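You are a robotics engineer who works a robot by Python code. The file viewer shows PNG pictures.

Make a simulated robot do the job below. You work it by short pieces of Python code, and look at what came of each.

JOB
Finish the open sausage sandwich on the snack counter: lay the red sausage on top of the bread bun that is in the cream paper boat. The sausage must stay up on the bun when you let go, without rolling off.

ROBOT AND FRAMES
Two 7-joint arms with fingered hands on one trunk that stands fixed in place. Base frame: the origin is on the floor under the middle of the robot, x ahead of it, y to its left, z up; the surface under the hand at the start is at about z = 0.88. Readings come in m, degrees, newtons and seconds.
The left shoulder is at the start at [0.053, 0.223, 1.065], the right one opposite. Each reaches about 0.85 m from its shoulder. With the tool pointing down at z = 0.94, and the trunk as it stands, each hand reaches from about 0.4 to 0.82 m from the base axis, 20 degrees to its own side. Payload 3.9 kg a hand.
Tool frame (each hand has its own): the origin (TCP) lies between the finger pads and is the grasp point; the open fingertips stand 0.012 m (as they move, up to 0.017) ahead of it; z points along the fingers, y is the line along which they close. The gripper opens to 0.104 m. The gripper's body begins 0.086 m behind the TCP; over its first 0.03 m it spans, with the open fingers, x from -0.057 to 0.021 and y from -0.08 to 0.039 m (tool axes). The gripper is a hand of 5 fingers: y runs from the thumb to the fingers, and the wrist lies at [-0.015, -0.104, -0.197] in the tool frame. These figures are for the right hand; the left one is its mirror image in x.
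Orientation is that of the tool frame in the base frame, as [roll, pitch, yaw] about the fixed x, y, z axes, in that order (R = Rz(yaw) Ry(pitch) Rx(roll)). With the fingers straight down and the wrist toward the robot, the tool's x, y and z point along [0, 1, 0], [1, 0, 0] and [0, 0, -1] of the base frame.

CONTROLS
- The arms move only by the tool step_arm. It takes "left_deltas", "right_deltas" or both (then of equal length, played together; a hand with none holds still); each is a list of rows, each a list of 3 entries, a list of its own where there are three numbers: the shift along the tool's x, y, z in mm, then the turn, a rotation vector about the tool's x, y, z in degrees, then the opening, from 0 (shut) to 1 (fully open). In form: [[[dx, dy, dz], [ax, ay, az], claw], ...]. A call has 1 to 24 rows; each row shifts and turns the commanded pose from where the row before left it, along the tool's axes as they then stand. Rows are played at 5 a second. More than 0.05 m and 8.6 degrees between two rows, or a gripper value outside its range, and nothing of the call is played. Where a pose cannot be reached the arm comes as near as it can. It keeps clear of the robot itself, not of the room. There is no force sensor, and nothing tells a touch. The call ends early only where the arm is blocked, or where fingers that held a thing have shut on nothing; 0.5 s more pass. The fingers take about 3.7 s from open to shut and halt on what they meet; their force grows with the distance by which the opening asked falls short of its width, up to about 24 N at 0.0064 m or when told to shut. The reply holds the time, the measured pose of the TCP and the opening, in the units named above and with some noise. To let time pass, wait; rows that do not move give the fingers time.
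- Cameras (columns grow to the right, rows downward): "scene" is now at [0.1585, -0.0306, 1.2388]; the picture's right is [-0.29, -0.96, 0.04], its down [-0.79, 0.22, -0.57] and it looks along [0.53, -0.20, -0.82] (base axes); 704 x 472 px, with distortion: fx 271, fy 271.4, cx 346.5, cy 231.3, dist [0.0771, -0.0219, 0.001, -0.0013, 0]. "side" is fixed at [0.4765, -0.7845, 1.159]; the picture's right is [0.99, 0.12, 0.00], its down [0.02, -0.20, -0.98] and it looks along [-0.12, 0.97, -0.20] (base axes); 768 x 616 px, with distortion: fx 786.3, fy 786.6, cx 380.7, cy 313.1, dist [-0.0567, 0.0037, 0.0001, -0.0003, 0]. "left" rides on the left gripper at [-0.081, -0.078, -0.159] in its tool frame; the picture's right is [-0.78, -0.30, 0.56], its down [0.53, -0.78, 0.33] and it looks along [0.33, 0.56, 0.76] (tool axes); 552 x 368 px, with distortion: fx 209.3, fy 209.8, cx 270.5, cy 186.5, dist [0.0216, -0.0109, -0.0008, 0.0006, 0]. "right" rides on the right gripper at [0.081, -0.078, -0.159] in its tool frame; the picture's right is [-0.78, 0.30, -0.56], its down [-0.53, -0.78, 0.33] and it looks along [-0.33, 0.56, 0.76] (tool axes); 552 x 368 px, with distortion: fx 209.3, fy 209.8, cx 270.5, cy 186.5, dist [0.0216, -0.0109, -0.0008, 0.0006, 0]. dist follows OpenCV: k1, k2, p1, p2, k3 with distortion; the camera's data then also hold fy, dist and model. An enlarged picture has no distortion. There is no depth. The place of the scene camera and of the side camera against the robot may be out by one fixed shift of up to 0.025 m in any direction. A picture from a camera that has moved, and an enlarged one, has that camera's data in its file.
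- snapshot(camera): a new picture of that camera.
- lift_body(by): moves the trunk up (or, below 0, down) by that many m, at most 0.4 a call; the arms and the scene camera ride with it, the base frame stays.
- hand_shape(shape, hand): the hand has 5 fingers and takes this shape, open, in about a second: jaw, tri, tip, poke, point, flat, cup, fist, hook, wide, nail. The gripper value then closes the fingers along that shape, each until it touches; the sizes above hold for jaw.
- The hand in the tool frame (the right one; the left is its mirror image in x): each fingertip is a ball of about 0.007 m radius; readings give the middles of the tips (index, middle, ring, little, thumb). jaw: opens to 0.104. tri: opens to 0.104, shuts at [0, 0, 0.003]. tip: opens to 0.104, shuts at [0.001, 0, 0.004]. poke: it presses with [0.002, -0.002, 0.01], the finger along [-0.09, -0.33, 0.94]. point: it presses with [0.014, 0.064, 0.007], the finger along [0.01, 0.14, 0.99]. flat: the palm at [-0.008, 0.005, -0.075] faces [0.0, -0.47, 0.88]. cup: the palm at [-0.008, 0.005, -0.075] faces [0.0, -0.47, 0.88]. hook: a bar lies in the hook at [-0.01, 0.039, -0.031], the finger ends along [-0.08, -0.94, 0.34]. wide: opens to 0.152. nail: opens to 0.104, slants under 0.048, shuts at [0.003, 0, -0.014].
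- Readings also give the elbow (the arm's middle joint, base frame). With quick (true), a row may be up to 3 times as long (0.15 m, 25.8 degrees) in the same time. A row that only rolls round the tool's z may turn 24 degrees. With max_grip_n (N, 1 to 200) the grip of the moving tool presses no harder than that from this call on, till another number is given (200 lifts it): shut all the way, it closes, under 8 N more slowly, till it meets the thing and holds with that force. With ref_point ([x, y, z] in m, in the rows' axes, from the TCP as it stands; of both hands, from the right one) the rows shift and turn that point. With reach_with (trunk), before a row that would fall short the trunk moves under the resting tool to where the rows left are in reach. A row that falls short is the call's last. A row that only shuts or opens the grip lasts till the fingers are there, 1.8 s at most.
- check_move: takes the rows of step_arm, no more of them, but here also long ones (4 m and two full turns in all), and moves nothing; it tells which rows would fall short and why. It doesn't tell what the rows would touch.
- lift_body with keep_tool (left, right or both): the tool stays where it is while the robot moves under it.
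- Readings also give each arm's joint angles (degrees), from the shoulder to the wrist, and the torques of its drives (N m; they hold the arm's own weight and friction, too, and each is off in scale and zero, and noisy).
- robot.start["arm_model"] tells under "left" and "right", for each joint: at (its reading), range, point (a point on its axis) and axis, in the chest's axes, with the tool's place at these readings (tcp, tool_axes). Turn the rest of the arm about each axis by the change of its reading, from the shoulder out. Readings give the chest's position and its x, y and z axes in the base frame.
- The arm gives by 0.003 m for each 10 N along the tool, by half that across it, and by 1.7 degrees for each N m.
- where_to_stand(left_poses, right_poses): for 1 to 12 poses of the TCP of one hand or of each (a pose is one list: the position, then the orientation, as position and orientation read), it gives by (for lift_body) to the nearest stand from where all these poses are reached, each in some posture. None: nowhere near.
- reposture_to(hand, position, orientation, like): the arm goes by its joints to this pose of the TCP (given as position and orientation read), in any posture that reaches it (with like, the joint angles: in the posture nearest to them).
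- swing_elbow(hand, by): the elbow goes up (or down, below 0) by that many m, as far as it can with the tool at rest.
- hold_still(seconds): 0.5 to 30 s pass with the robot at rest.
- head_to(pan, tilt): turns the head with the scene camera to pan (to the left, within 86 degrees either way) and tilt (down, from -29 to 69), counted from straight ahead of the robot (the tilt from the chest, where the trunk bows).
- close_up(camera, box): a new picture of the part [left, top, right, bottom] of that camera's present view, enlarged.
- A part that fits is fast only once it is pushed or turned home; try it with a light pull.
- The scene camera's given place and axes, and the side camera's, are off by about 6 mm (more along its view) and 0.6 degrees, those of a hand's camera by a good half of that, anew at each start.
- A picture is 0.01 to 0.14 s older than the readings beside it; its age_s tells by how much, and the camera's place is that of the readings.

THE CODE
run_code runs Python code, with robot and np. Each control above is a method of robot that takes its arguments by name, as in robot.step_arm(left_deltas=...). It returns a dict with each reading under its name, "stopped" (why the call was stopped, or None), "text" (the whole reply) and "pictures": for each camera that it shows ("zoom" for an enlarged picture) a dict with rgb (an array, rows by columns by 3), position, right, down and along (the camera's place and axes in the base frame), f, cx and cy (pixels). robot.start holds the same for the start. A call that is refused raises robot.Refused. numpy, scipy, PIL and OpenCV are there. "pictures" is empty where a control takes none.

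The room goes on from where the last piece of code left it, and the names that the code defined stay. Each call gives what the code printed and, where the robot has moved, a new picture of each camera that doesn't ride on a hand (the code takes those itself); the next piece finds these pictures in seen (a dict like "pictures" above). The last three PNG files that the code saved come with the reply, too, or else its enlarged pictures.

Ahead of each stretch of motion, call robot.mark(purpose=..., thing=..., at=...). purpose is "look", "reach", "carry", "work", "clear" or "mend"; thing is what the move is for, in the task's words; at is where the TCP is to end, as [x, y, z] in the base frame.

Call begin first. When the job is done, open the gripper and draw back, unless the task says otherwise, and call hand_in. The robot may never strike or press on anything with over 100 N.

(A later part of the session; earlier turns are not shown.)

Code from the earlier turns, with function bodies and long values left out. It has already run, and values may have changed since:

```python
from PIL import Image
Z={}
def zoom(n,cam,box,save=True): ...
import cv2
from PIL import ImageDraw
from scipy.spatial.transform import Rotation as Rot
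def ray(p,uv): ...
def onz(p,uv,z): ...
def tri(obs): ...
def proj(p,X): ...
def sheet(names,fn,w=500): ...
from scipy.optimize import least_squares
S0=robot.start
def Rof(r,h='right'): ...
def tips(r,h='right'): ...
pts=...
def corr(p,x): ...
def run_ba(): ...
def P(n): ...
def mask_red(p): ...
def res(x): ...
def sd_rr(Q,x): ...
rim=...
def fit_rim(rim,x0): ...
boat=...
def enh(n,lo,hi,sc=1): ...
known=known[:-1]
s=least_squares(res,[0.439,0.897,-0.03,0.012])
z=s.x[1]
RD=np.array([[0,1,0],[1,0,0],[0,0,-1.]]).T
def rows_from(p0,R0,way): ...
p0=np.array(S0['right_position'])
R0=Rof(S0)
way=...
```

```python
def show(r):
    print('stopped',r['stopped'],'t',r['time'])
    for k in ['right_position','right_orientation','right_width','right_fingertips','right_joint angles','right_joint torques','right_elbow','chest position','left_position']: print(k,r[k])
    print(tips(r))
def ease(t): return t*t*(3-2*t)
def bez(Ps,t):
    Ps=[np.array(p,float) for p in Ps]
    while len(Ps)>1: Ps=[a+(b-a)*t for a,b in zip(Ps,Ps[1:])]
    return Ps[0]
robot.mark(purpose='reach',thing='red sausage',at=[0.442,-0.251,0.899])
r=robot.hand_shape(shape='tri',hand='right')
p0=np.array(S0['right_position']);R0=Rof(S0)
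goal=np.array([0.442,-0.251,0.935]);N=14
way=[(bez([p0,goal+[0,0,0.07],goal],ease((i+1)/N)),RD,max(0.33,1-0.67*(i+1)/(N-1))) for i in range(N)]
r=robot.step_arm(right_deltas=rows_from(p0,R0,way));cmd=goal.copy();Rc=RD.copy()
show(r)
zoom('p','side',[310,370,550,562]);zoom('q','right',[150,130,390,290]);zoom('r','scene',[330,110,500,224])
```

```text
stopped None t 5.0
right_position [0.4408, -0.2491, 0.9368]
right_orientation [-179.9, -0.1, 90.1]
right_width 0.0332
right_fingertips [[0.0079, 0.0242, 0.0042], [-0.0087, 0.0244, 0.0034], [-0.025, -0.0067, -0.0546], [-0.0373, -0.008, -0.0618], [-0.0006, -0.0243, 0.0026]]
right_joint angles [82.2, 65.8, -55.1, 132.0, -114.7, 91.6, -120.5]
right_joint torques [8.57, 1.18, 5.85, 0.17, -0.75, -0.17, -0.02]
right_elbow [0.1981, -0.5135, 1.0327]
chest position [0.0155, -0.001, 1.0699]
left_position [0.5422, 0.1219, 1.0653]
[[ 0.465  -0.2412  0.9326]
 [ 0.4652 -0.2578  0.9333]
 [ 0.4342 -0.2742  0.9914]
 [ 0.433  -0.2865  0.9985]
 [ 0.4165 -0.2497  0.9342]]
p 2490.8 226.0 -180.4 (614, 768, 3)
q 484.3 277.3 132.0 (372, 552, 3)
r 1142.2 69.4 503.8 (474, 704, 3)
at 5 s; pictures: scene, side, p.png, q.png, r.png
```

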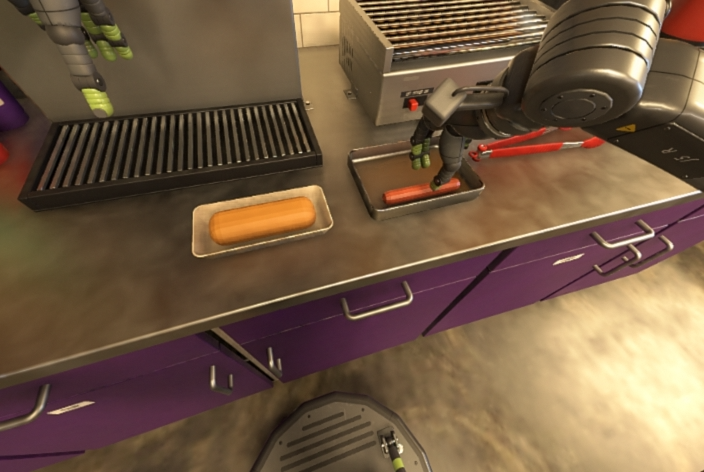

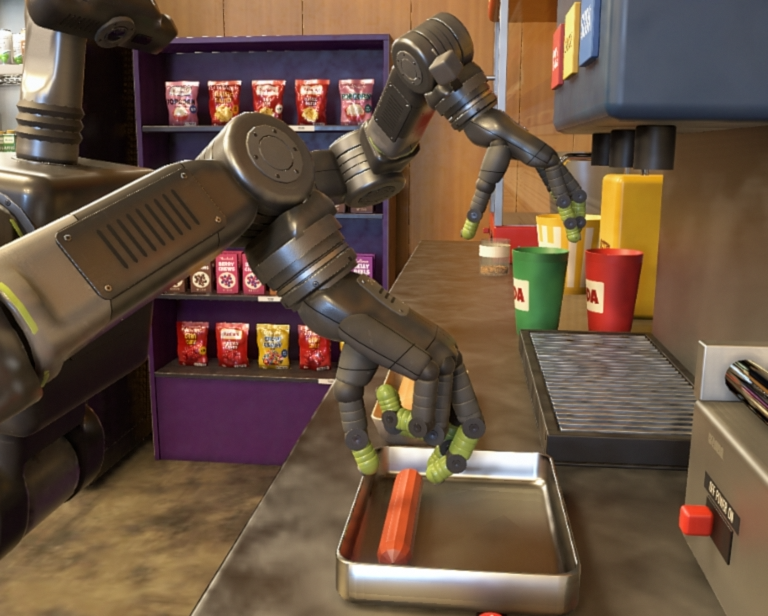

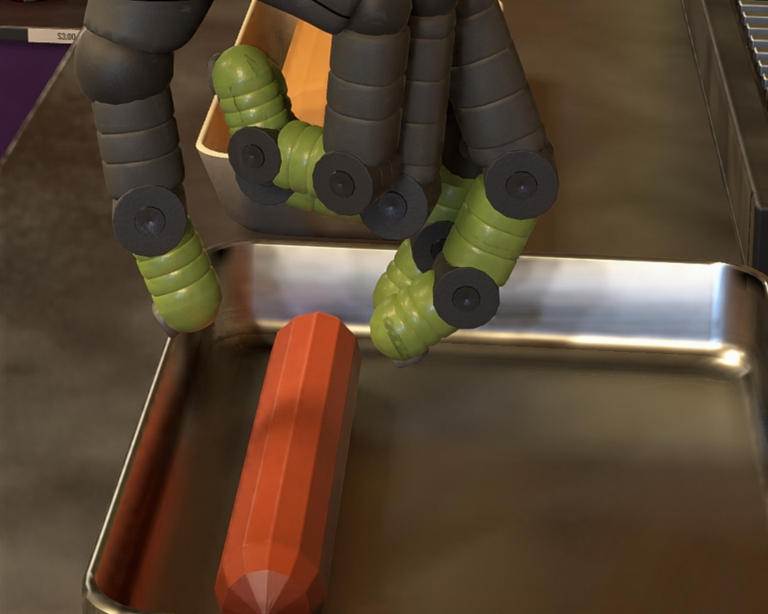

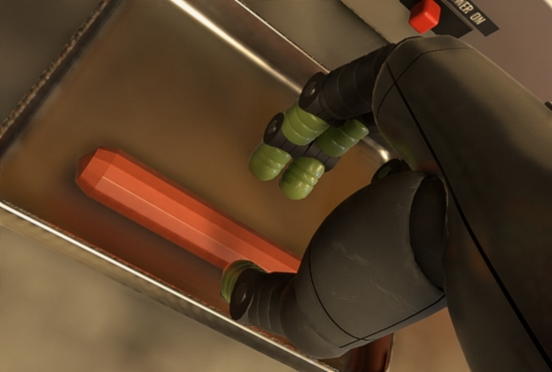

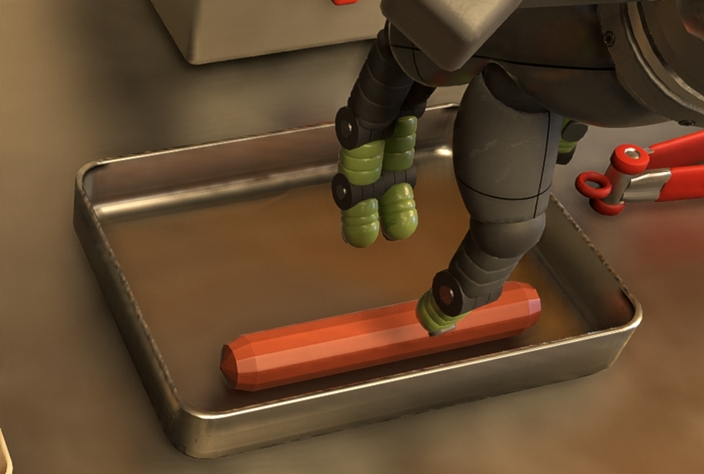

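```python
print('rim',[onz(P('g'),uv,0.9103) for uv in [(190,45),(52,450),(196,50),(62,455)]])
print('rim q',[onz(P('q'),uv,0.9103) for uv in [(5,203),(200,318)]])
T=tips(r)
for n in 'pqr': print(n,proj(P(n),T[[0,1,4]]))
def ony(p,uv,y):
    o,d=ray(p,uv);return o+d*(y-o[1])/d[1]
print('thumb tip',ony(P('p'),(188,301),-0.25),'joint',ony(P('p'),(150,219),-0.26),'outer',ony(P('p'),(113,219),-0.26),ony(P('p'),(137,265),-0.25),ony(P('p'),(153,305),-0.25),'inner',ony(P('p'),(221,295),-0.25))
print('middle',ony(P('p'),(400,330),-0.258),ony(P('p'),(371,330),-0.258),ony(P('p'),(402,366),-0.258),'index',ony(P('p'),(373,300),-0.241))
x=robot.snapshot(camera='right');print(x.keys(),x['text'])
zoom('s','side',[335,410,485,530])
```

```text
rim [array([ 0.408 , -0.1654,  0.9103]), array([ 0.4078, -0.3356,  0.9103]), array([ 0.4096, -0.168 ,  0.9103]), array([ 0.4096, -0.337 ,  0.9103])]
rim q [array([ 0.4081, -0.1671,  0.9103]), array([ 0.4026, -0.2494,  0.9103])]
p [[403.715  299.7225]
 [401.4973 325.4464]
 [188.2591 297.6267]]
q [[263.9755 161.0374]
 [295.3017 179.9522]
 [243.6335 278.4255]]
r [[355.2248 228.2509]
 [393.6257 219.301 ]
 [433.4879 307.7621]]
thumb tip [ 0.4165 -0.25    0.9335] joint [ 0.4093 -0.26    0.9566] outer [ 0.401  -0.26    0.9562] [ 0.4048 -0.25    0.9416] [ 0.4084 -0.25    0.9322] inner [ 0.424  -0.25    0.9353]
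middle [ 0.4649 -0.258   0.9324] [ 0.4585 -0.258   0.932 ] [ 0.4655 -0.258   0.9239] index [ 0.458  -0.241   0.9321]
dict_keys(['stopped', 'text', 'taken', 'pictures']) taken
s 3991.9 234.2 -492.2 (614, 768, 3)
at 5 s; pictures: s.png
```

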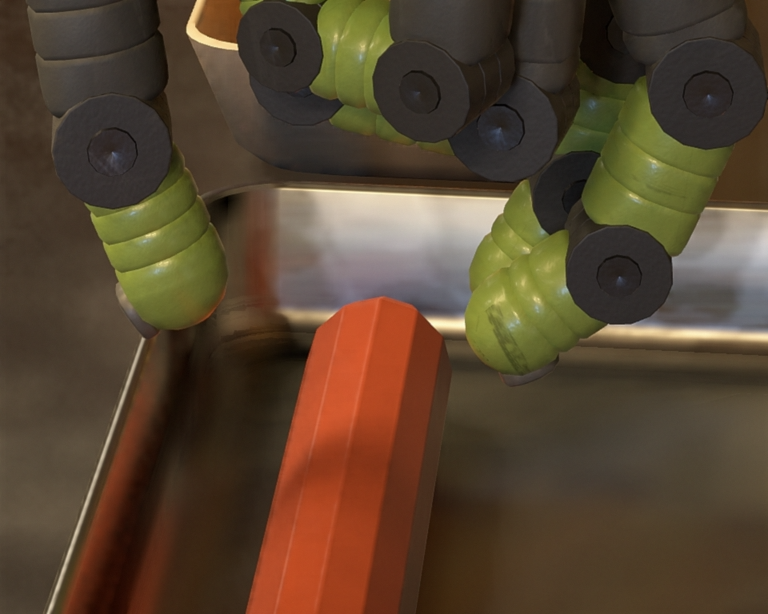

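```python
th=np.radians(8)
RT=np.array([[0,1,0],[np.cos(th),0,-np.sin(th)],[-np.sin(th),0,-np.cos(th)]]).T
def slerp(Ra,Rb,t): return Ra@Rot.from_rotvec(Rot.from_matrix(Ra.T@Rb).as_rotvec()*t).as_matrix()
def go(way,**kw):
    global cmd,Rc,r
    r=robot.step_arm(right_deltas=rows_from(cmd,Rc,way),**kw);cmd=np.array(way[-1][0],float);Rc=way[-1][1]
    show(r);print('cmd',cmd,'err',np.array(r['right_position'])-cmd);return r
goal=np.array([0.4448,-0.2530,0.907]);N=5
go([(bez([cmd,goal+[0,0,0.014],goal],ease((i+1)/N)),slerp(RD,RT,ease(min(1,(i+1)/4))),0.30) for i in range(N)])
zoom('s','side',[330,430,480,550]);zoom('q','right',[150,130,390,290])
```

```text
stopped None t 6.3
right_position [0.4451, -0.2528, 0.9073]
right_orientation [-171.9, -0.2, 90.0]
right_width 0.0317
right_fingertips [[0.0092, 0.0234, 0.0039], [-0.0081, 0.0225, 0.0049], [-0.025, -0.0067, -0.0546], [-0.0373, -0.008, -0.0618], [-0.0008, -0.0225, 0.0034]]
right_joint angles [80.6, 63.3, -57.2, 126.2, -111.7, 92.7, -123.5]
right_joint torques [8.62, 2.57, 5.49, 0.31, -0.76, -0.32, -0.05]
right_elbow [0.21, -0.5079, 1.0259]
chest position [0.0156, -0.001, 1.0698]
left_position [0.5421, 0.1218, 1.0653]
[[ 0.4677 -0.2436  0.9002]
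 [ 0.4667 -0.2609  0.8993]
 [ 0.4462 -0.278   0.9622]
 [ 0.4459 -0.2903  0.9695]
 [ 0.4223 -0.2536  0.9071]]
cmd [ 0.4448 -0.253   0.907 ] err [0.0003 0.0002 0.0003]
s 3983.6 259.7 -592.7 (614, 768, 3)
q 484.3 277.3 132.0 (372, 552, 3)
at 6 s; pictures: scene, side, s.png, q.png
```

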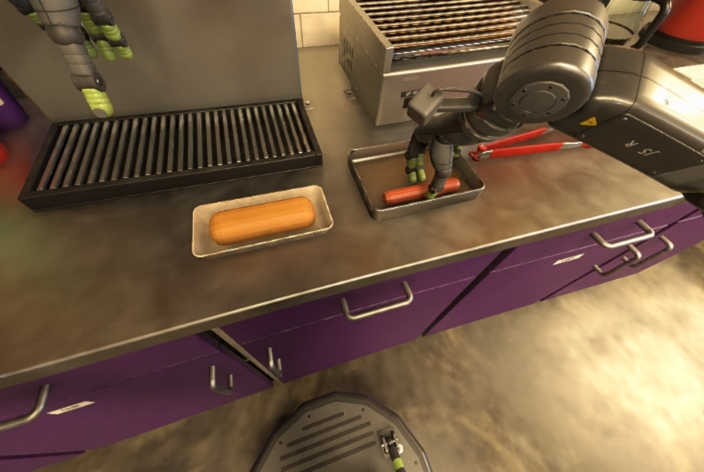

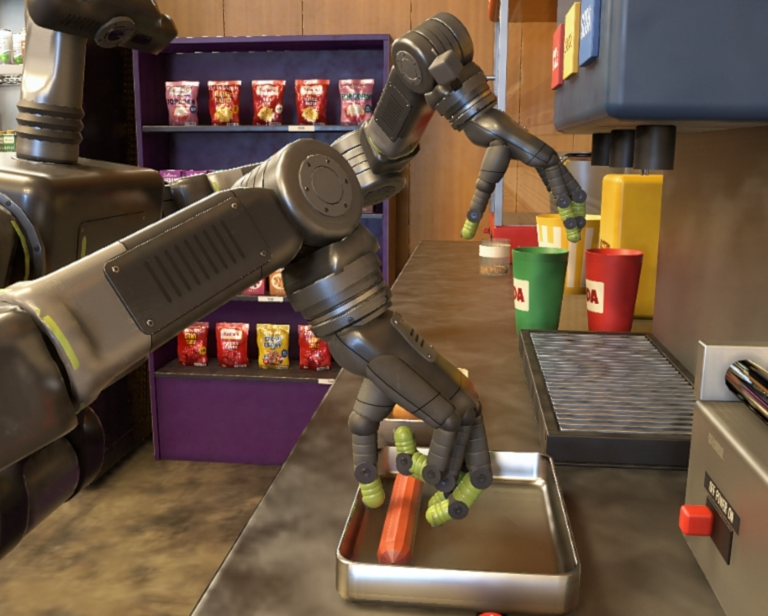

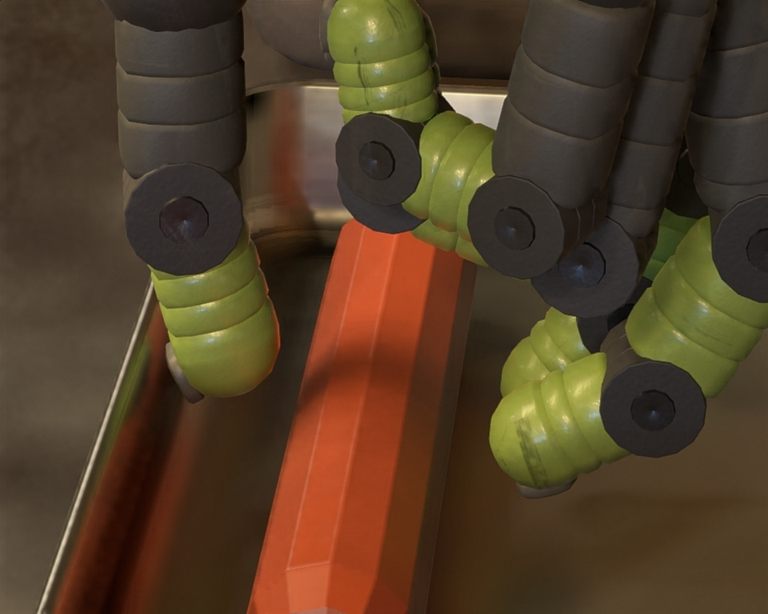

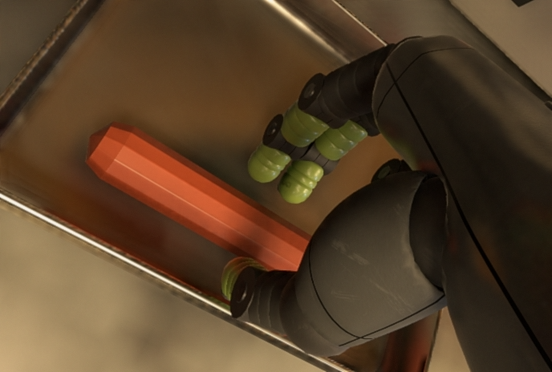

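```python
y=-0.2527
go([([0.4442,y,0.9028],RT,.30),([0.4438,y,0.9003],RT,.30),([0.4432,y,0.8999],RT,0),([0.4425,y,0.8997],RT,0),([0.4419,y,0.8996],RT,0),([0.4419,y,0.8996],RT,0)],max_grip_n=5)
print(r['text'])
zoom('s','side',[330,450,480,570]);zoom('q','right',[150,130,390,290]);zoom('r','scene',[360,140,480,221])
```

```text
stopped None t 9.8
right_position [0.4425, -0.2511, 0.9007]
right_orientation [-172.0, -0.2, 90.0]
right_width 0.0
right_fingertips [[0.0082, 0.0006, 0.0024], [-0.0078, 0.0045, 0.003], [-0.0255, -0.0058, -0.0628], [-0.0377, -0.006, -0.0692], [-0.0018, -0.0155, 0.0043]]
right_joint angles [79.6, 63.8, -57.5, 127.0, -112.5, 91.9, -122.9]
right_joint torques [8.5, 2.02, 5.03, 0.49, -0.49, -0.07, -0.09]
right_elbow [0.2065, -0.508, 1.0212]
chest position [0.0156, -0.0009, 1.0699]
left_position [0.5422, 0.1219, 1.0653]
[[ 0.4428 -0.2429  0.8983]
 [ 0.4465 -0.2589  0.8971]
 [ 0.4455 -0.2768  0.9636]
 [ 0.4462 -0.289   0.9699]
 [ 0.4266 -0.2529  0.8986]]
cmd [ 0.4419 -0.2527  0.8996] err [0.0006 0.0016 0.0011]
time: 9.8
left_position: [0.5422, 0.1219, 1.0653]
left_orientation: [-180.0, -0.1, 89.9]
left_width: 0.1036
left_shape: jaw
left_fingertips: [[-0.0063, 0.0578, 0.0027], [0.0106, 0.0592, 0.0046], [0.0285, 0.06, -0.0009], [0.0424, 0.0574, -0.0187], [0.0001, -0.0589, 0.0021]]
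left_joint angles: [111.2, 33.5, -69.6, 98.9, 70.9, -99.0, 60.2]
left_joint torques: [19.15, 0.17, 7.31, -1.43, -0.86, 0.28, -0.06]
left_elbow: [0.3267, 0.3878, 1.1315]
right_position: [0.4425, -0.2511, 0.9007]
right_orientation: [-172.0, -0.2, 90.0]
right_width: 0.0
right_shape: tri
right_fingertips: [[0.0082, 0.0006, 0.0024], [-0.0078, 0.0045, 0.003], [-0.0255, -0.0058, -0.0628], [-0.0377, -0.006, -0.0692], [-0.0018, -0.0155, 0.0043]]
right_joint angles: [79.6, 63.8, -57.5, 127.0, -112.5, 91.9, -122.9]
right_joint torques: [8.5, 2.02, 5.03, 0.49, -0.49, -0.07, -0.09]
right_elbow: [0.2065, -0.508, 1.0212]
right joints allow a turn about the tool's z of: [310.0, -40.0]
trunk travel left (down, up): [-0.187, 0.204]
chest position: [0.0156, -0.0009, 1.0699]
chest axes: [[0.9886, 0.0001, -0.1507], [0.0, 1.0, 0.0006], [0.1507, -0.0006, 0.9886]]
head pan, tilt: [-17.1, 47.1]
s 3975.3 259.8 -693.3 (614, 768, 3)
q 484.3 277.3 132.0 (372, 552, 3)
r 1597.8 -75.4 533.6 (474, 704, 3)
at 10 s; pictures: scene, side, s.png, q.png, r.png
```

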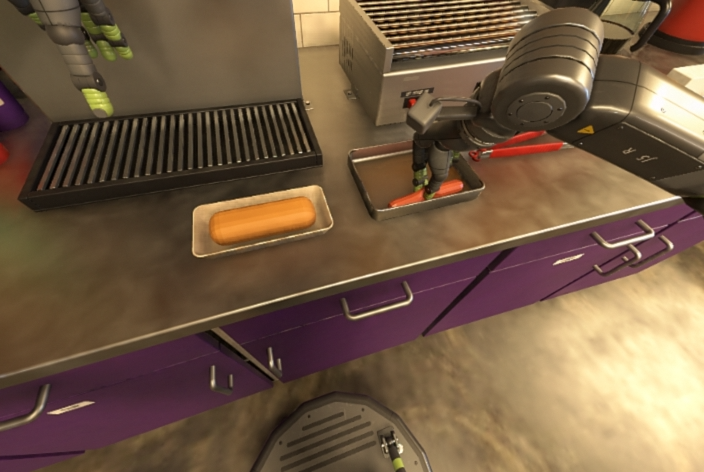

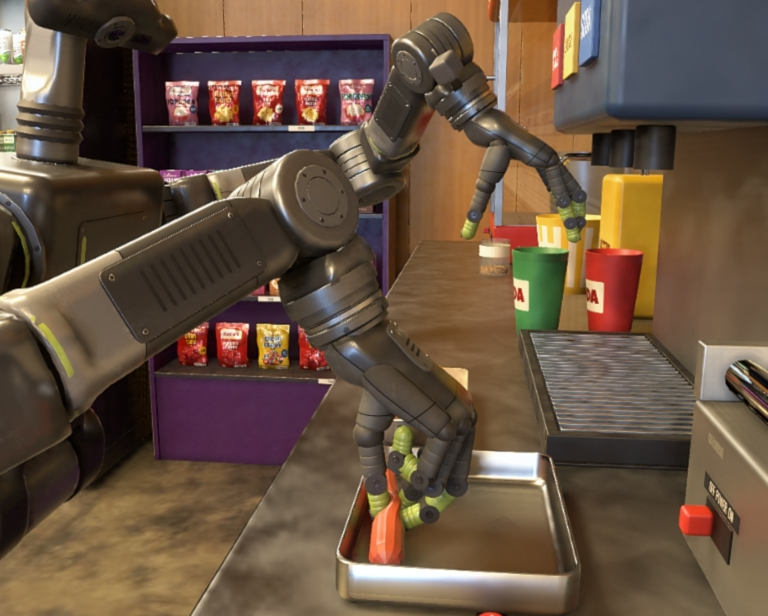

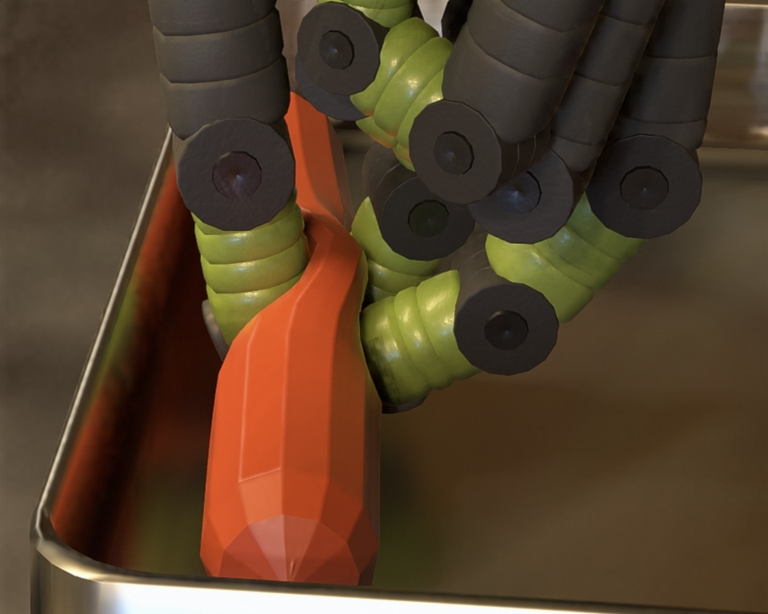

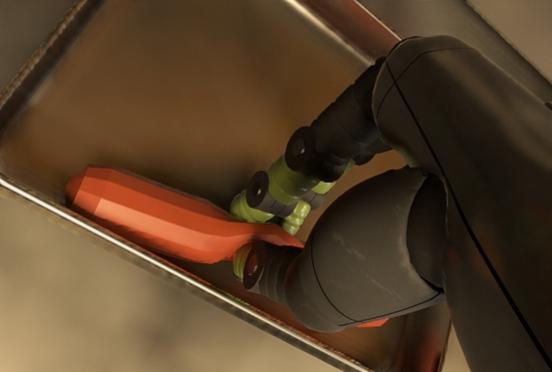

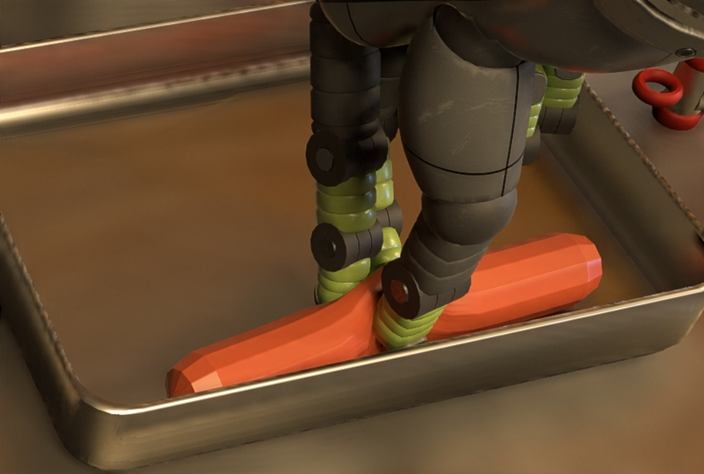

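```python
robot.mark(purpose='mend',thing='red sausage',at=cmd.tolist())
go([(cmd,RT,0.145)])
zoom('s','side',[330,450,480,570]);zoom('q','right',[150,130,390,290]);zoom('r','scene',[360,140,480,221])
```

```text
stopped None t 11.1
right_position [0.4424, -0.2512, 0.9002]
right_orientation [-172.0, -0.2, 90.0]
right_width 0.0168
right_fingertips [[0.008, 0.0146, 0.0038], [-0.009, 0.0149, 0.0038], [-0.0251, -0.0069, -0.0549], [-0.0372, -0.008, -0.0623], [-0.0001, -0.0161, 0.0032]]
right_joint angles [79.6, 63.8, -57.6, 127.0, -112.6, 91.9, -122.9]
right_joint torques [9.12, 2.11, 5.61, 0.42, -0.57, -0.26, -0.02]
right_elbow [0.2083, -0.5075, 1.0233]
chest position [0.0155, -0.001, 1.0698]
left_position [0.5422, 0.1218, 1.0653]
[[ 0.4563 -0.2432  0.8944]
 [ 0.4566 -0.2602  0.8943]
 [ 0.4432 -0.2765  0.9554]
 [ 0.4431 -0.2886  0.9629]
 [ 0.426  -0.2513  0.8993]]
cmd [ 0.4419 -0.2527  0.8996] err [0.0005 0.0015 0.0006]
s 3975.3 259.8 -693.3 (614, 768, 3)
q 484.3 277.3 132.0 (372, 552, 3)
r 1597.8 -75.4 533.6 (474, 704, 3)
at 11 s; pictures: scene, side, s.png, q.png, r.png
```

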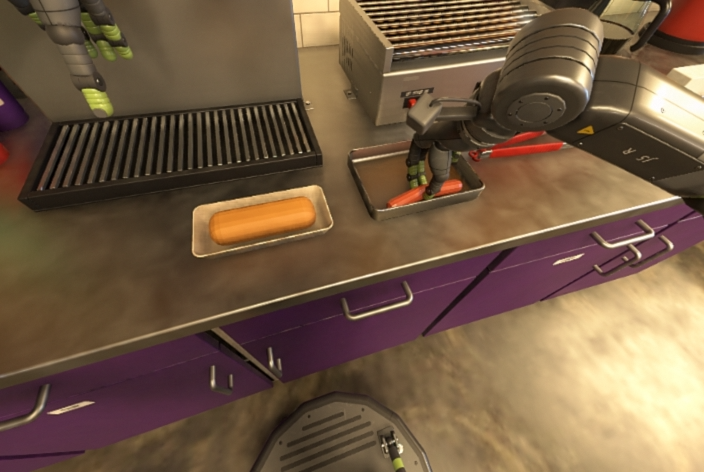

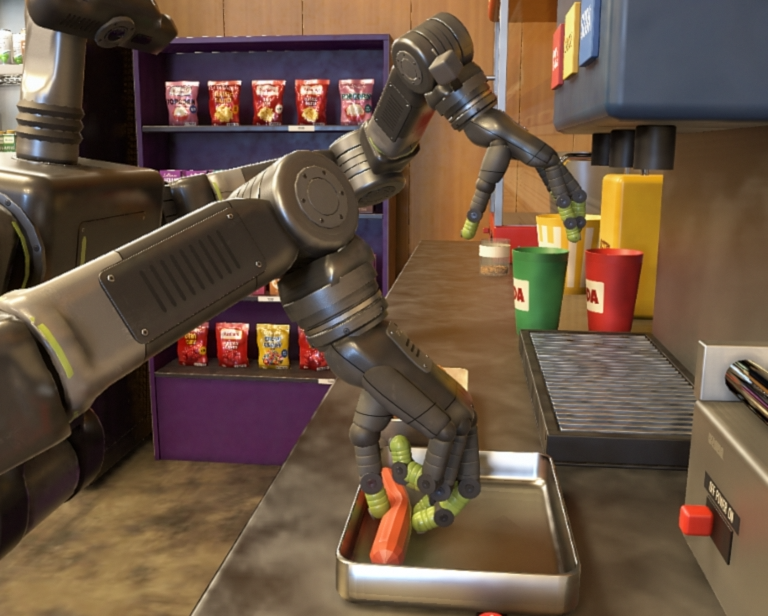

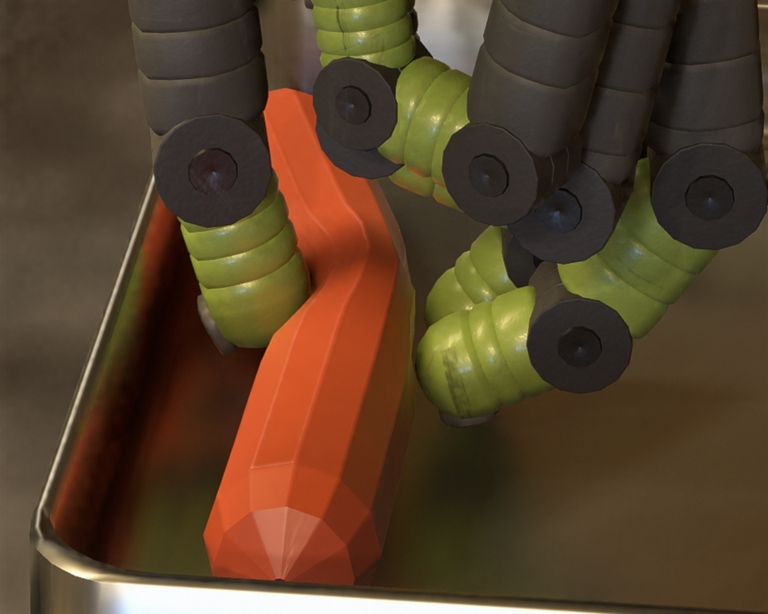

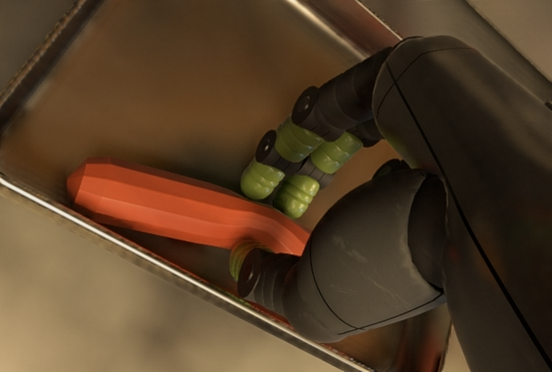

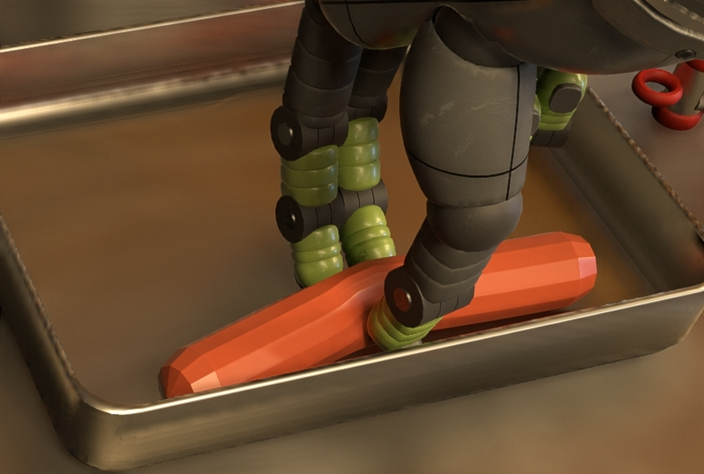

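```python
robot.mark(purpose='carry',thing='red sausage',at=[0.442,0.009,0.939])
G=0.118;b=cmd.copy()
go([(b+[dx,0,dz],RT,G) for dx,dz in [(0,0),(0,0.002),(0.0005,0.006),(0.001,0.012),(0.002,0.020),(0.003,0.029),(0.004,0.038),(0.004,0.045)]])
zoom('s','side',[320,400,490,536]);zoom('q','right',[150,130,390,290]);zoom('r','scene',[365,125,505,219])
```

```text
stopped None t 13.5
right_position [0.4457, -0.2509, 0.9441]
right_orientation [-172.0, -0.2, 90.0]
right_width 0.0136
right_fingertips [[0.0088, 0.011, 0.0028], [-0.0091, 0.0122, 0.0025], [-0.0248, -0.0046, -0.0642], [-0.0353, -0.0055, -0.0683], [0.0005, -0.0116, 0.0025]]
right_joint angles [85.2, 61.4, -54.8, 124.1, -107.5, 97.5, -124.4]
right_joint torques [10.02, 0.96, 5.82, -0.67, -0.66, -0.25, -0.02]
right_elbow [0.2232, -0.5022, 1.0354]
chest position [0.0156, -0.001, 1.0698]
left_position [0.5421, 0.1218, 1.0653]
[[ 0.4562 -0.2421  0.9398]
 [ 0.4574 -0.26    0.9399]
 [ 0.4501 -0.2759  1.0082]
 [ 0.4498 -0.2864  1.0124]
 [ 0.4339 -0.2504  0.9432]]
cmd [ 0.4459 -0.2527  0.9446] err [-0.0002  0.0018 -0.0005]
s 3521.4 274.1 -389.3 (614, 768, 3)
q 484.3 277.3 132.0 (372, 552, 3)
r 1381.1 -90.6 535.3 (474, 704, 3)
at 14 s; pictures: scene, side, s.png, q.png, r.png
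```

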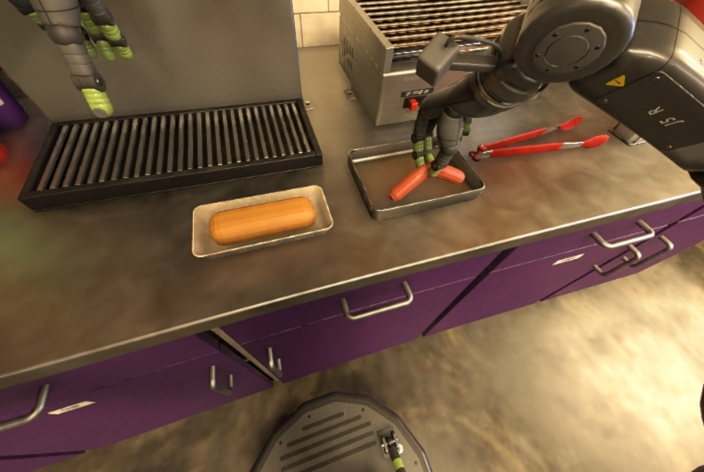

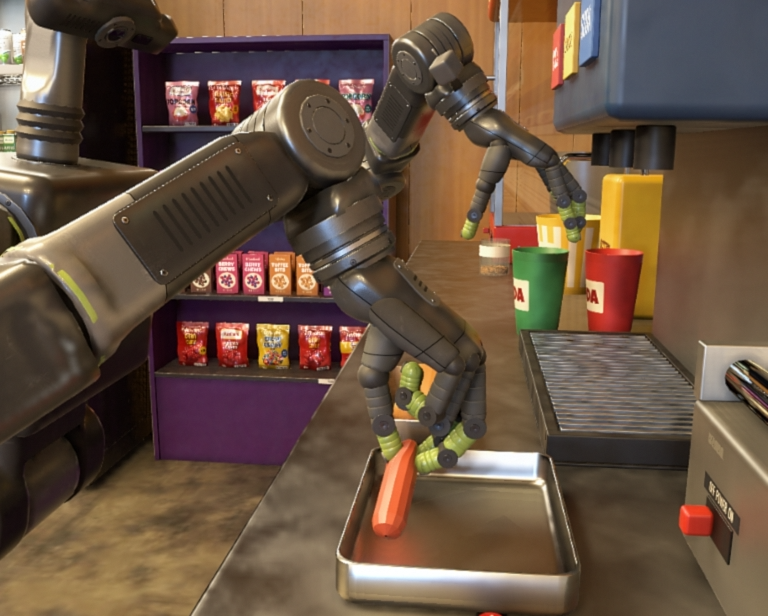

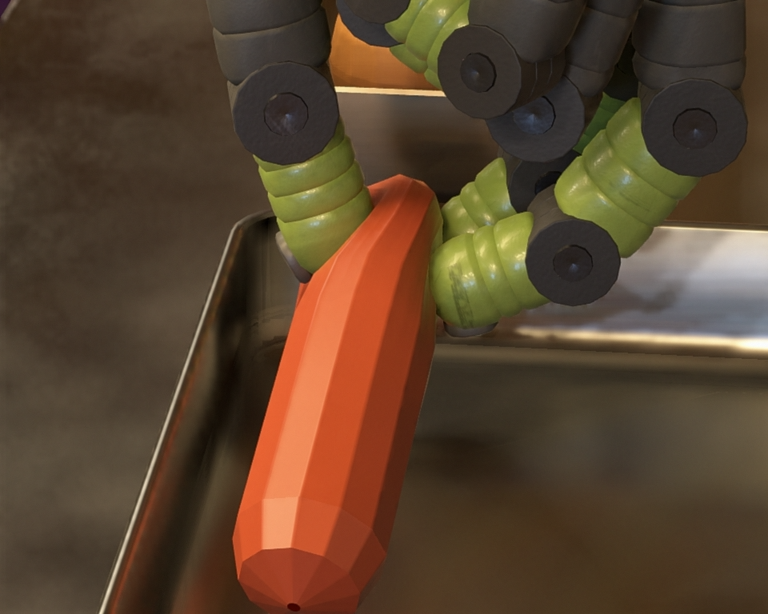

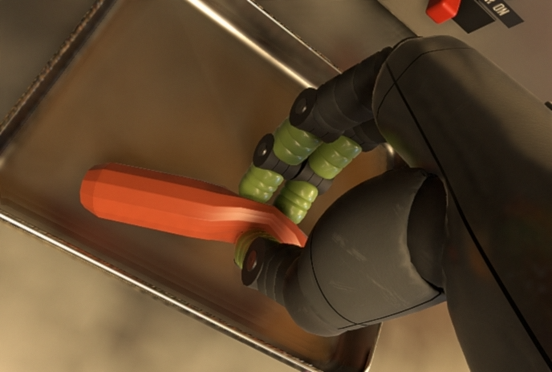

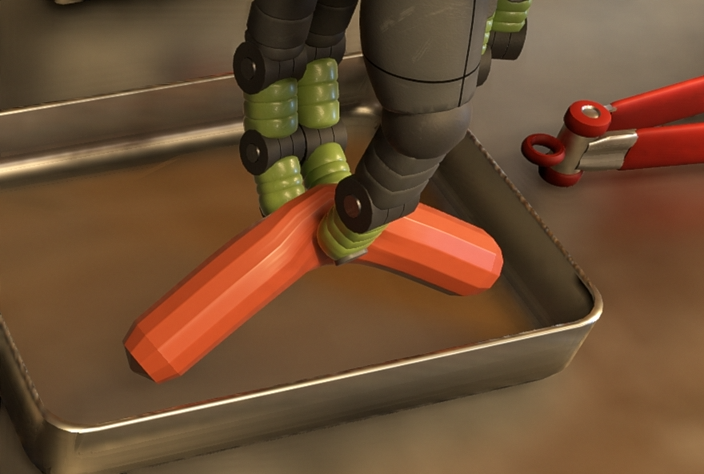

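```python
print('-y tip',tri([(P('s'),(293,607)),(P('r'),(499,276))]))
print('-y ball',tri([(P('s'),(310,555)),(P('r'),(472,263))]))
print('+y tip',tri([(P('q'),(81,187)),(P('r'),(133,368))]))
print('+y ball',tri([(P('q'),(106,191)),(P('r'),(160,347))]))
print('mid',tri([(P('q'),(260,222)),(P('r'),(318,222)),(P('s'),(395,255))]))
```

```text
-y tip (array([ 0.4333, -0.3194,  0.9139]), [np.float64(0.0028466406792891394), np.float64(0.002846640679289138)])
-y ball (array([ 0.436 , -0.3099,  0.9179]), [np.float64(0.0014228565555215026), np.float64(0.0014228565555215397)])
+y tip (array([ 0.4296, -0.1879,  0.9065]), [np.float64(0.0007756543361855561), np.float64(0.0007756543361855168)])
+y ball (array([ 0.4318, -0.1968,  0.9116]), [np.float64(0.0010745304579107566), np.float64(0.0010745304579108147)])
mid (array([ 0.4445, -0.2504,  0.9409]), [np.float64(0.0005629908029741076), np.float64(0.0007249474027477448), np.float64(0.0002692824279224375)])
at 14 s; pictures: none, as the robot has not moved
```

```python
def Rt(tilt,yaw=0):
    th=np.radians(tilt)
    return Rot.from_euler('z',yaw,degrees=True).as_matrix()@np.array([[0,1,0],[np.cos(th),0,-np.sin(th)],[-np.sin(th),0,-np.cos(th)]]).T
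RP=Rt(-6,-2);goal=np.array([0.450,0.010,0.975]);N=17
way=[(bez([cmd,cmd+[0.002,0.01,0.06],goal+[0,-0.06,0.025],goal],ease((i+1)/N)),slerp(RT,RP,ease((i+1)/N)),G) for i in range(N)]
t=robot.check_move(right_deltas=rows_from(cmd,Rc,way))['text'];print(t)
if t.startswith('every row is in reach'):
    go(way)
    zoom('s','side',[345,315,505,443]);zoom('q','right',[150,130,390,290]);zoom('t','left',[342,228,552,368])
```

```text
every row is in reach
right fingertips at the last pose, as now bent (base frame): [[0.462, 0.02, 0.974], [0.462, 0.002, 0.975], [0.437, -0.013, 1.039], [0.435, -0.024, 1.044], [0.438, 0.012, 0.973]]
stopped None t 18.3
right_position [0.4485, 0.0114, 0.9768]
right_orientation [174.1, 0.1, 88.0]
right_width 0.0136
right_fingertips [[0.0088, 0.011, 0.0028], [-0.0091, 0.0122, 0.0025], [-0.0248, -0.0046, -0.0642], [-0.0353, -0.0055, -0.0683], [0.0005, -0.0116, 0.0025]]
right_joint angles [114.6, 17.0, -86.4, 116.9, -114.8, 98.8, -81.1]
right_joint torques [12.14, 0.45, 5.56, -1.31, -0.99, 0.18, -0.02]
right_elbow [0.3585, -0.3013, 1.1568]
chest position [0.0152, 0.0009, 1.0718]
left_position [0.5414, 0.1238, 1.067]
[[ 0.46    0.0198  0.9751]
 [ 0.4606  0.0019  0.9756]
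 [ 0.4365 -0.0129  1.0402]
 [ 0.4348 -0.0233  1.0442]
 [ 0.4372  0.0123  0.9731]]
cmd [0.45  0.01  0.975] err [-0.0015  0.0014  0.0018]
s 3762.1 171.2 -9.2 (614, 768, 3)
q 484.3 277.3 132.0 (372, 552, 3)
t 534.9 -180.9 -103.0 (372, 552, 3)
at 18 s; pictures: scene, side, s.png, q.png, t.png
```

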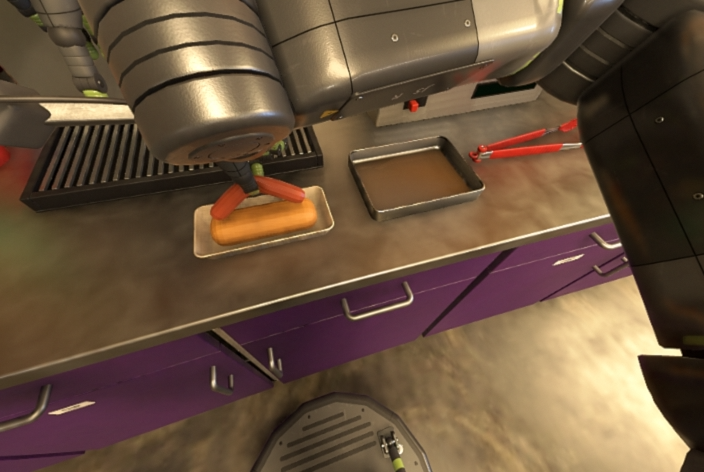

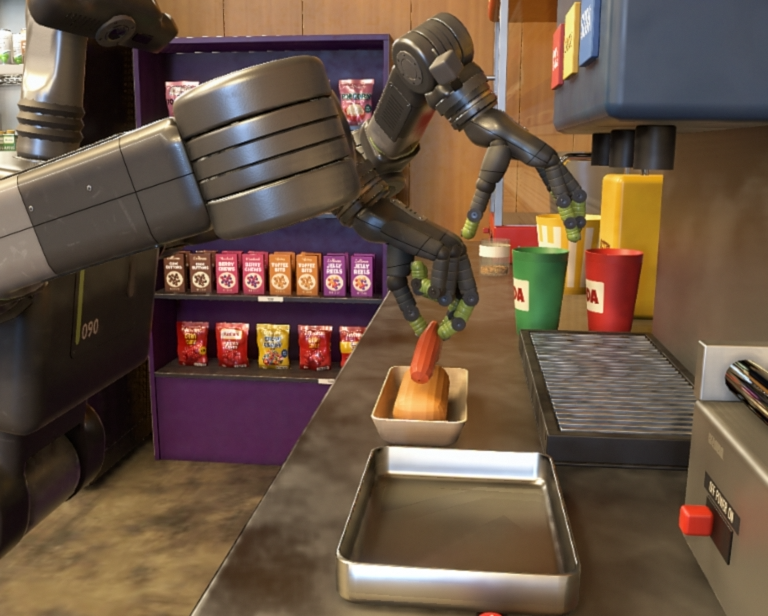

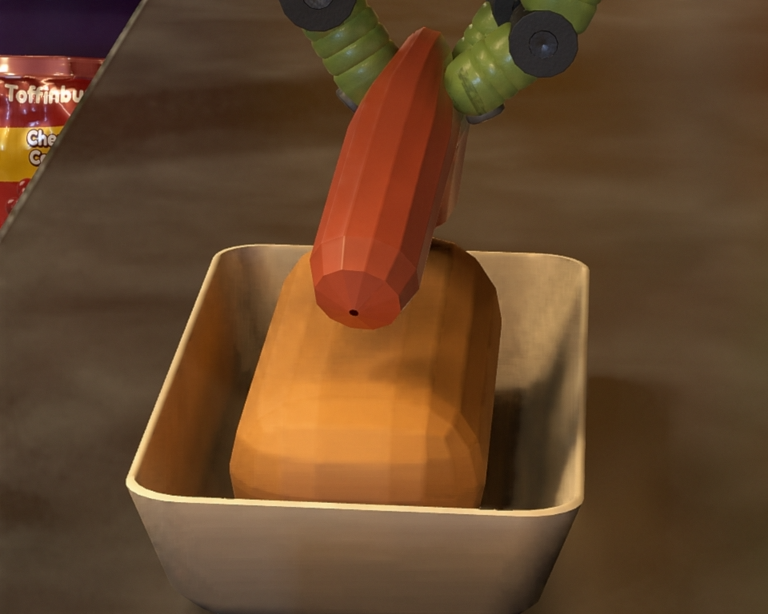

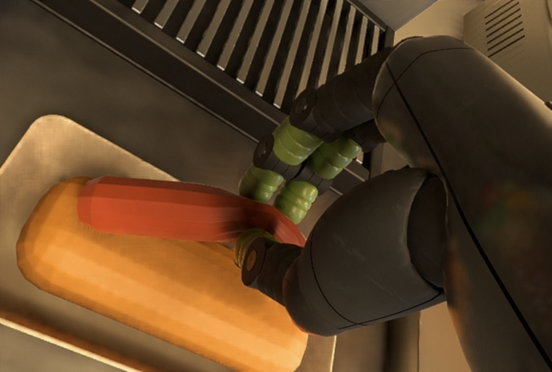

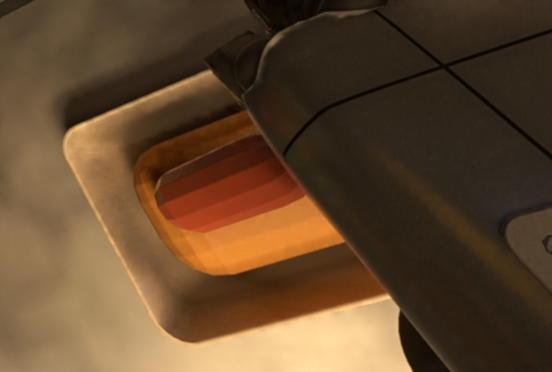

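```python
zoom('r','scene',[190,160,340,261])
print('+y ball',tri([(P('q'),(104,205)),(P('t'),(194,194))]))
print('+y edge side',ony(P('s'),(452,210),0.064))
print('-y',ony(P('s'),(354,313),-0.058),ony(P('s'),(365,272),-0.048))
strip=np.array([[0.4472,0.0656,0.922],[0.4329,0.0656,0.922],[0.4329,-0.048,0.921],[0.4472,-0.048,0.921]])
def over(n,extra=[]):
    im=Image.fromarray(Z[n]['rgb']).resize((Z[n]['rgb'].shape[1]*2,Z[n]['rgb'].shape[0]*2),Image.LANCZOS);d=ImageDraw.Draw(im)
    uv=proj(P(n),strip)*2+.5;d.line([tuple(u) for u in uv]+[tuple(uv[0])],fill=(0,255,255))
    im.save(n+'_o.png')
over('q');over('t')
```

```text
r 1277.4 727.1 333.8 (474, 704, 3)
+y ball (array([0.4467, 0.0617, 0.9217]), [np.float64(0.0014184195867801479), np.float64(0.0014184195867801245)])
+y edge side [0.4544 0.064  0.9306]
-y [ 0.4397 -0.058   0.9412] [ 0.4412 -0.048   0.9469]
at 18 s; pictures: r.png, q_o.png, t_o.png
```

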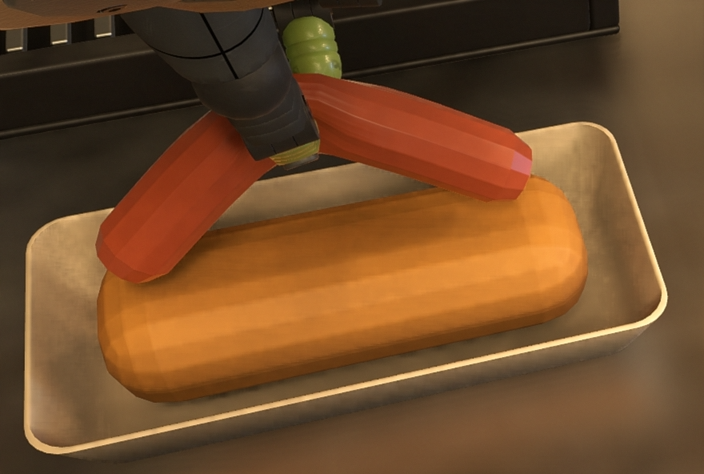

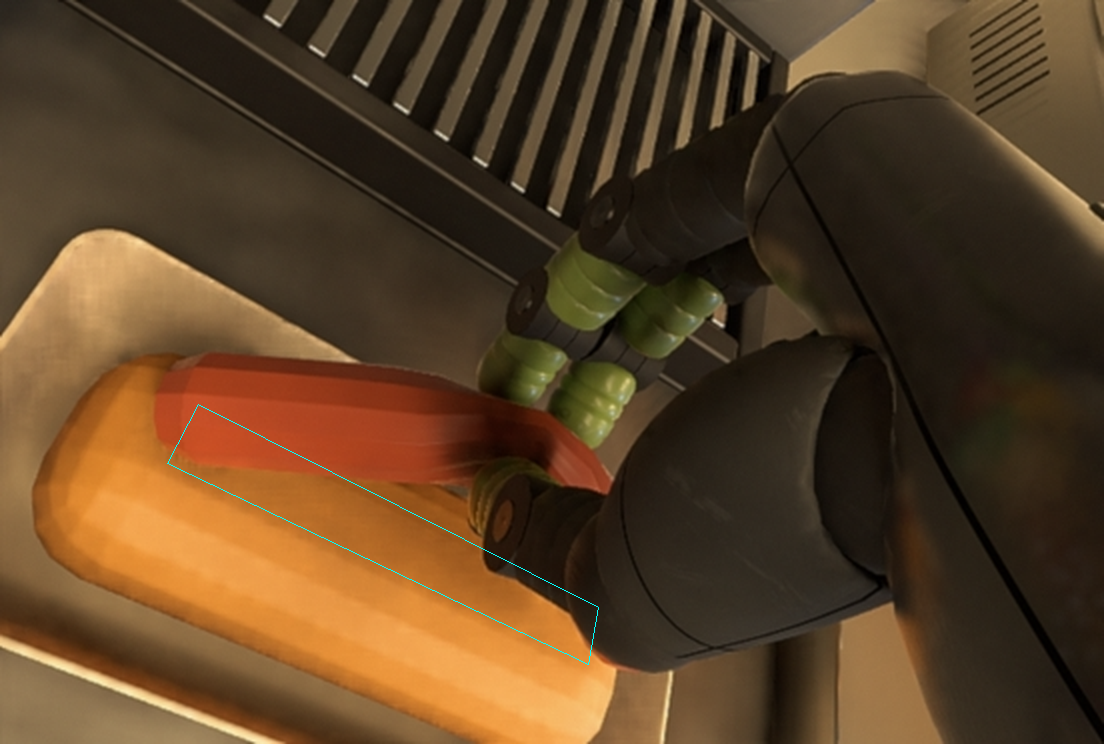

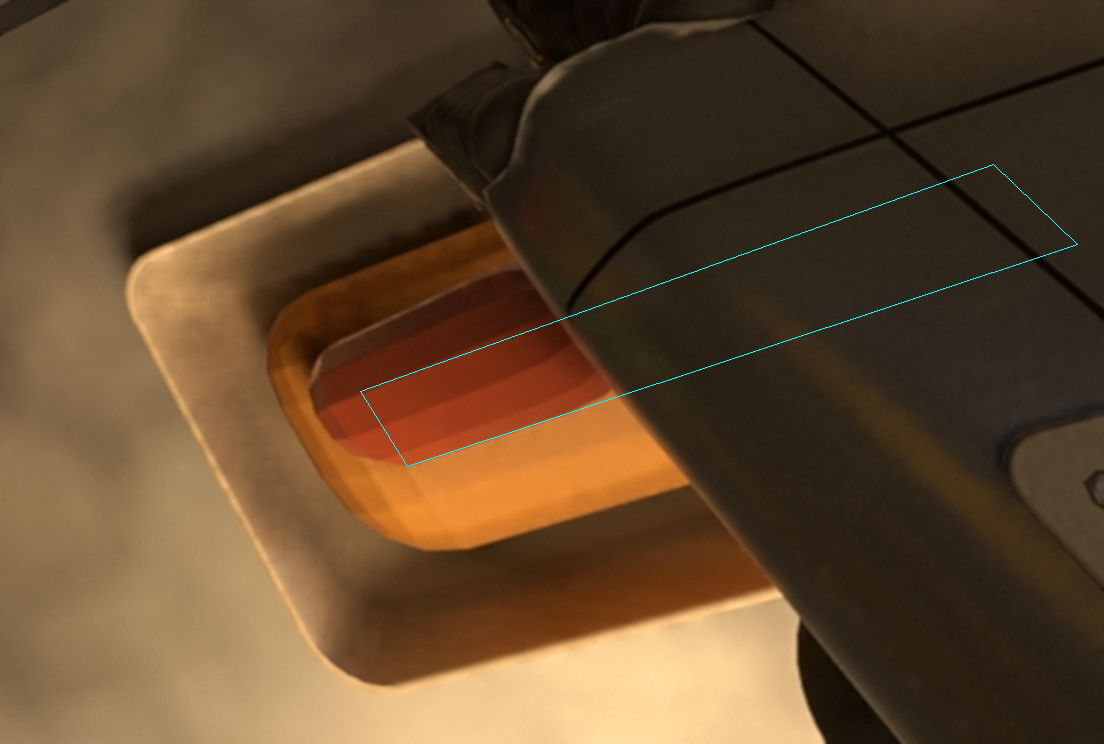

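```python
print('+y',tri([(P('r'),(135,245)),(P('t'),(194,194))]))
print('-y',tri([(P('r'),(497,166)),(P('s'),(365,272))]))
print('mid',ony(P('s'),(420,75),0.011),'thumb',ony(P('s'),(368,72),0.012),'middle',ony(P('s'),(476,85),0.002))
print('bun strip in side',ony(P('s'),(322,400),-0.048),ony(P('s'),(394,402),-0.048))
g=cv2.GaussianBlur(Z['r']['rgb'][...,1].astype(np.float32),(0,0),1.2);im=Image.fromarray((np.clip((g-70)/80,0,1)*255).astype(np.uint8)).convert('RGB').resize((1408,948));d=ImageDraw.Draw(im)
uv=proj(P('r'),strip)*2+.5;d.line([tuple(u) for u in uv]+[tuple(uv[0])],fill=(0,255,255));im.save('r_e.png')
```

```text
+y (array([0.4462, 0.0625, 0.9333]), [np.float64(0.0028614562538253835), np.float64(0.002861456253825401)])
-y (array([ 0.4403, -0.0419,  0.9446]), [np.float64(0.0007517522744486504), np.float64(0.0007517522744486203)])
mid [0.449  0.011  0.9744] thumb [0.4377 0.012  0.9745] middle [0.4613 0.002  0.9746]
bun strip in side [ 0.4328 -0.048   0.9197] [ 0.4474 -0.048   0.9199]
at 18 s; pictures: r_e.png
```

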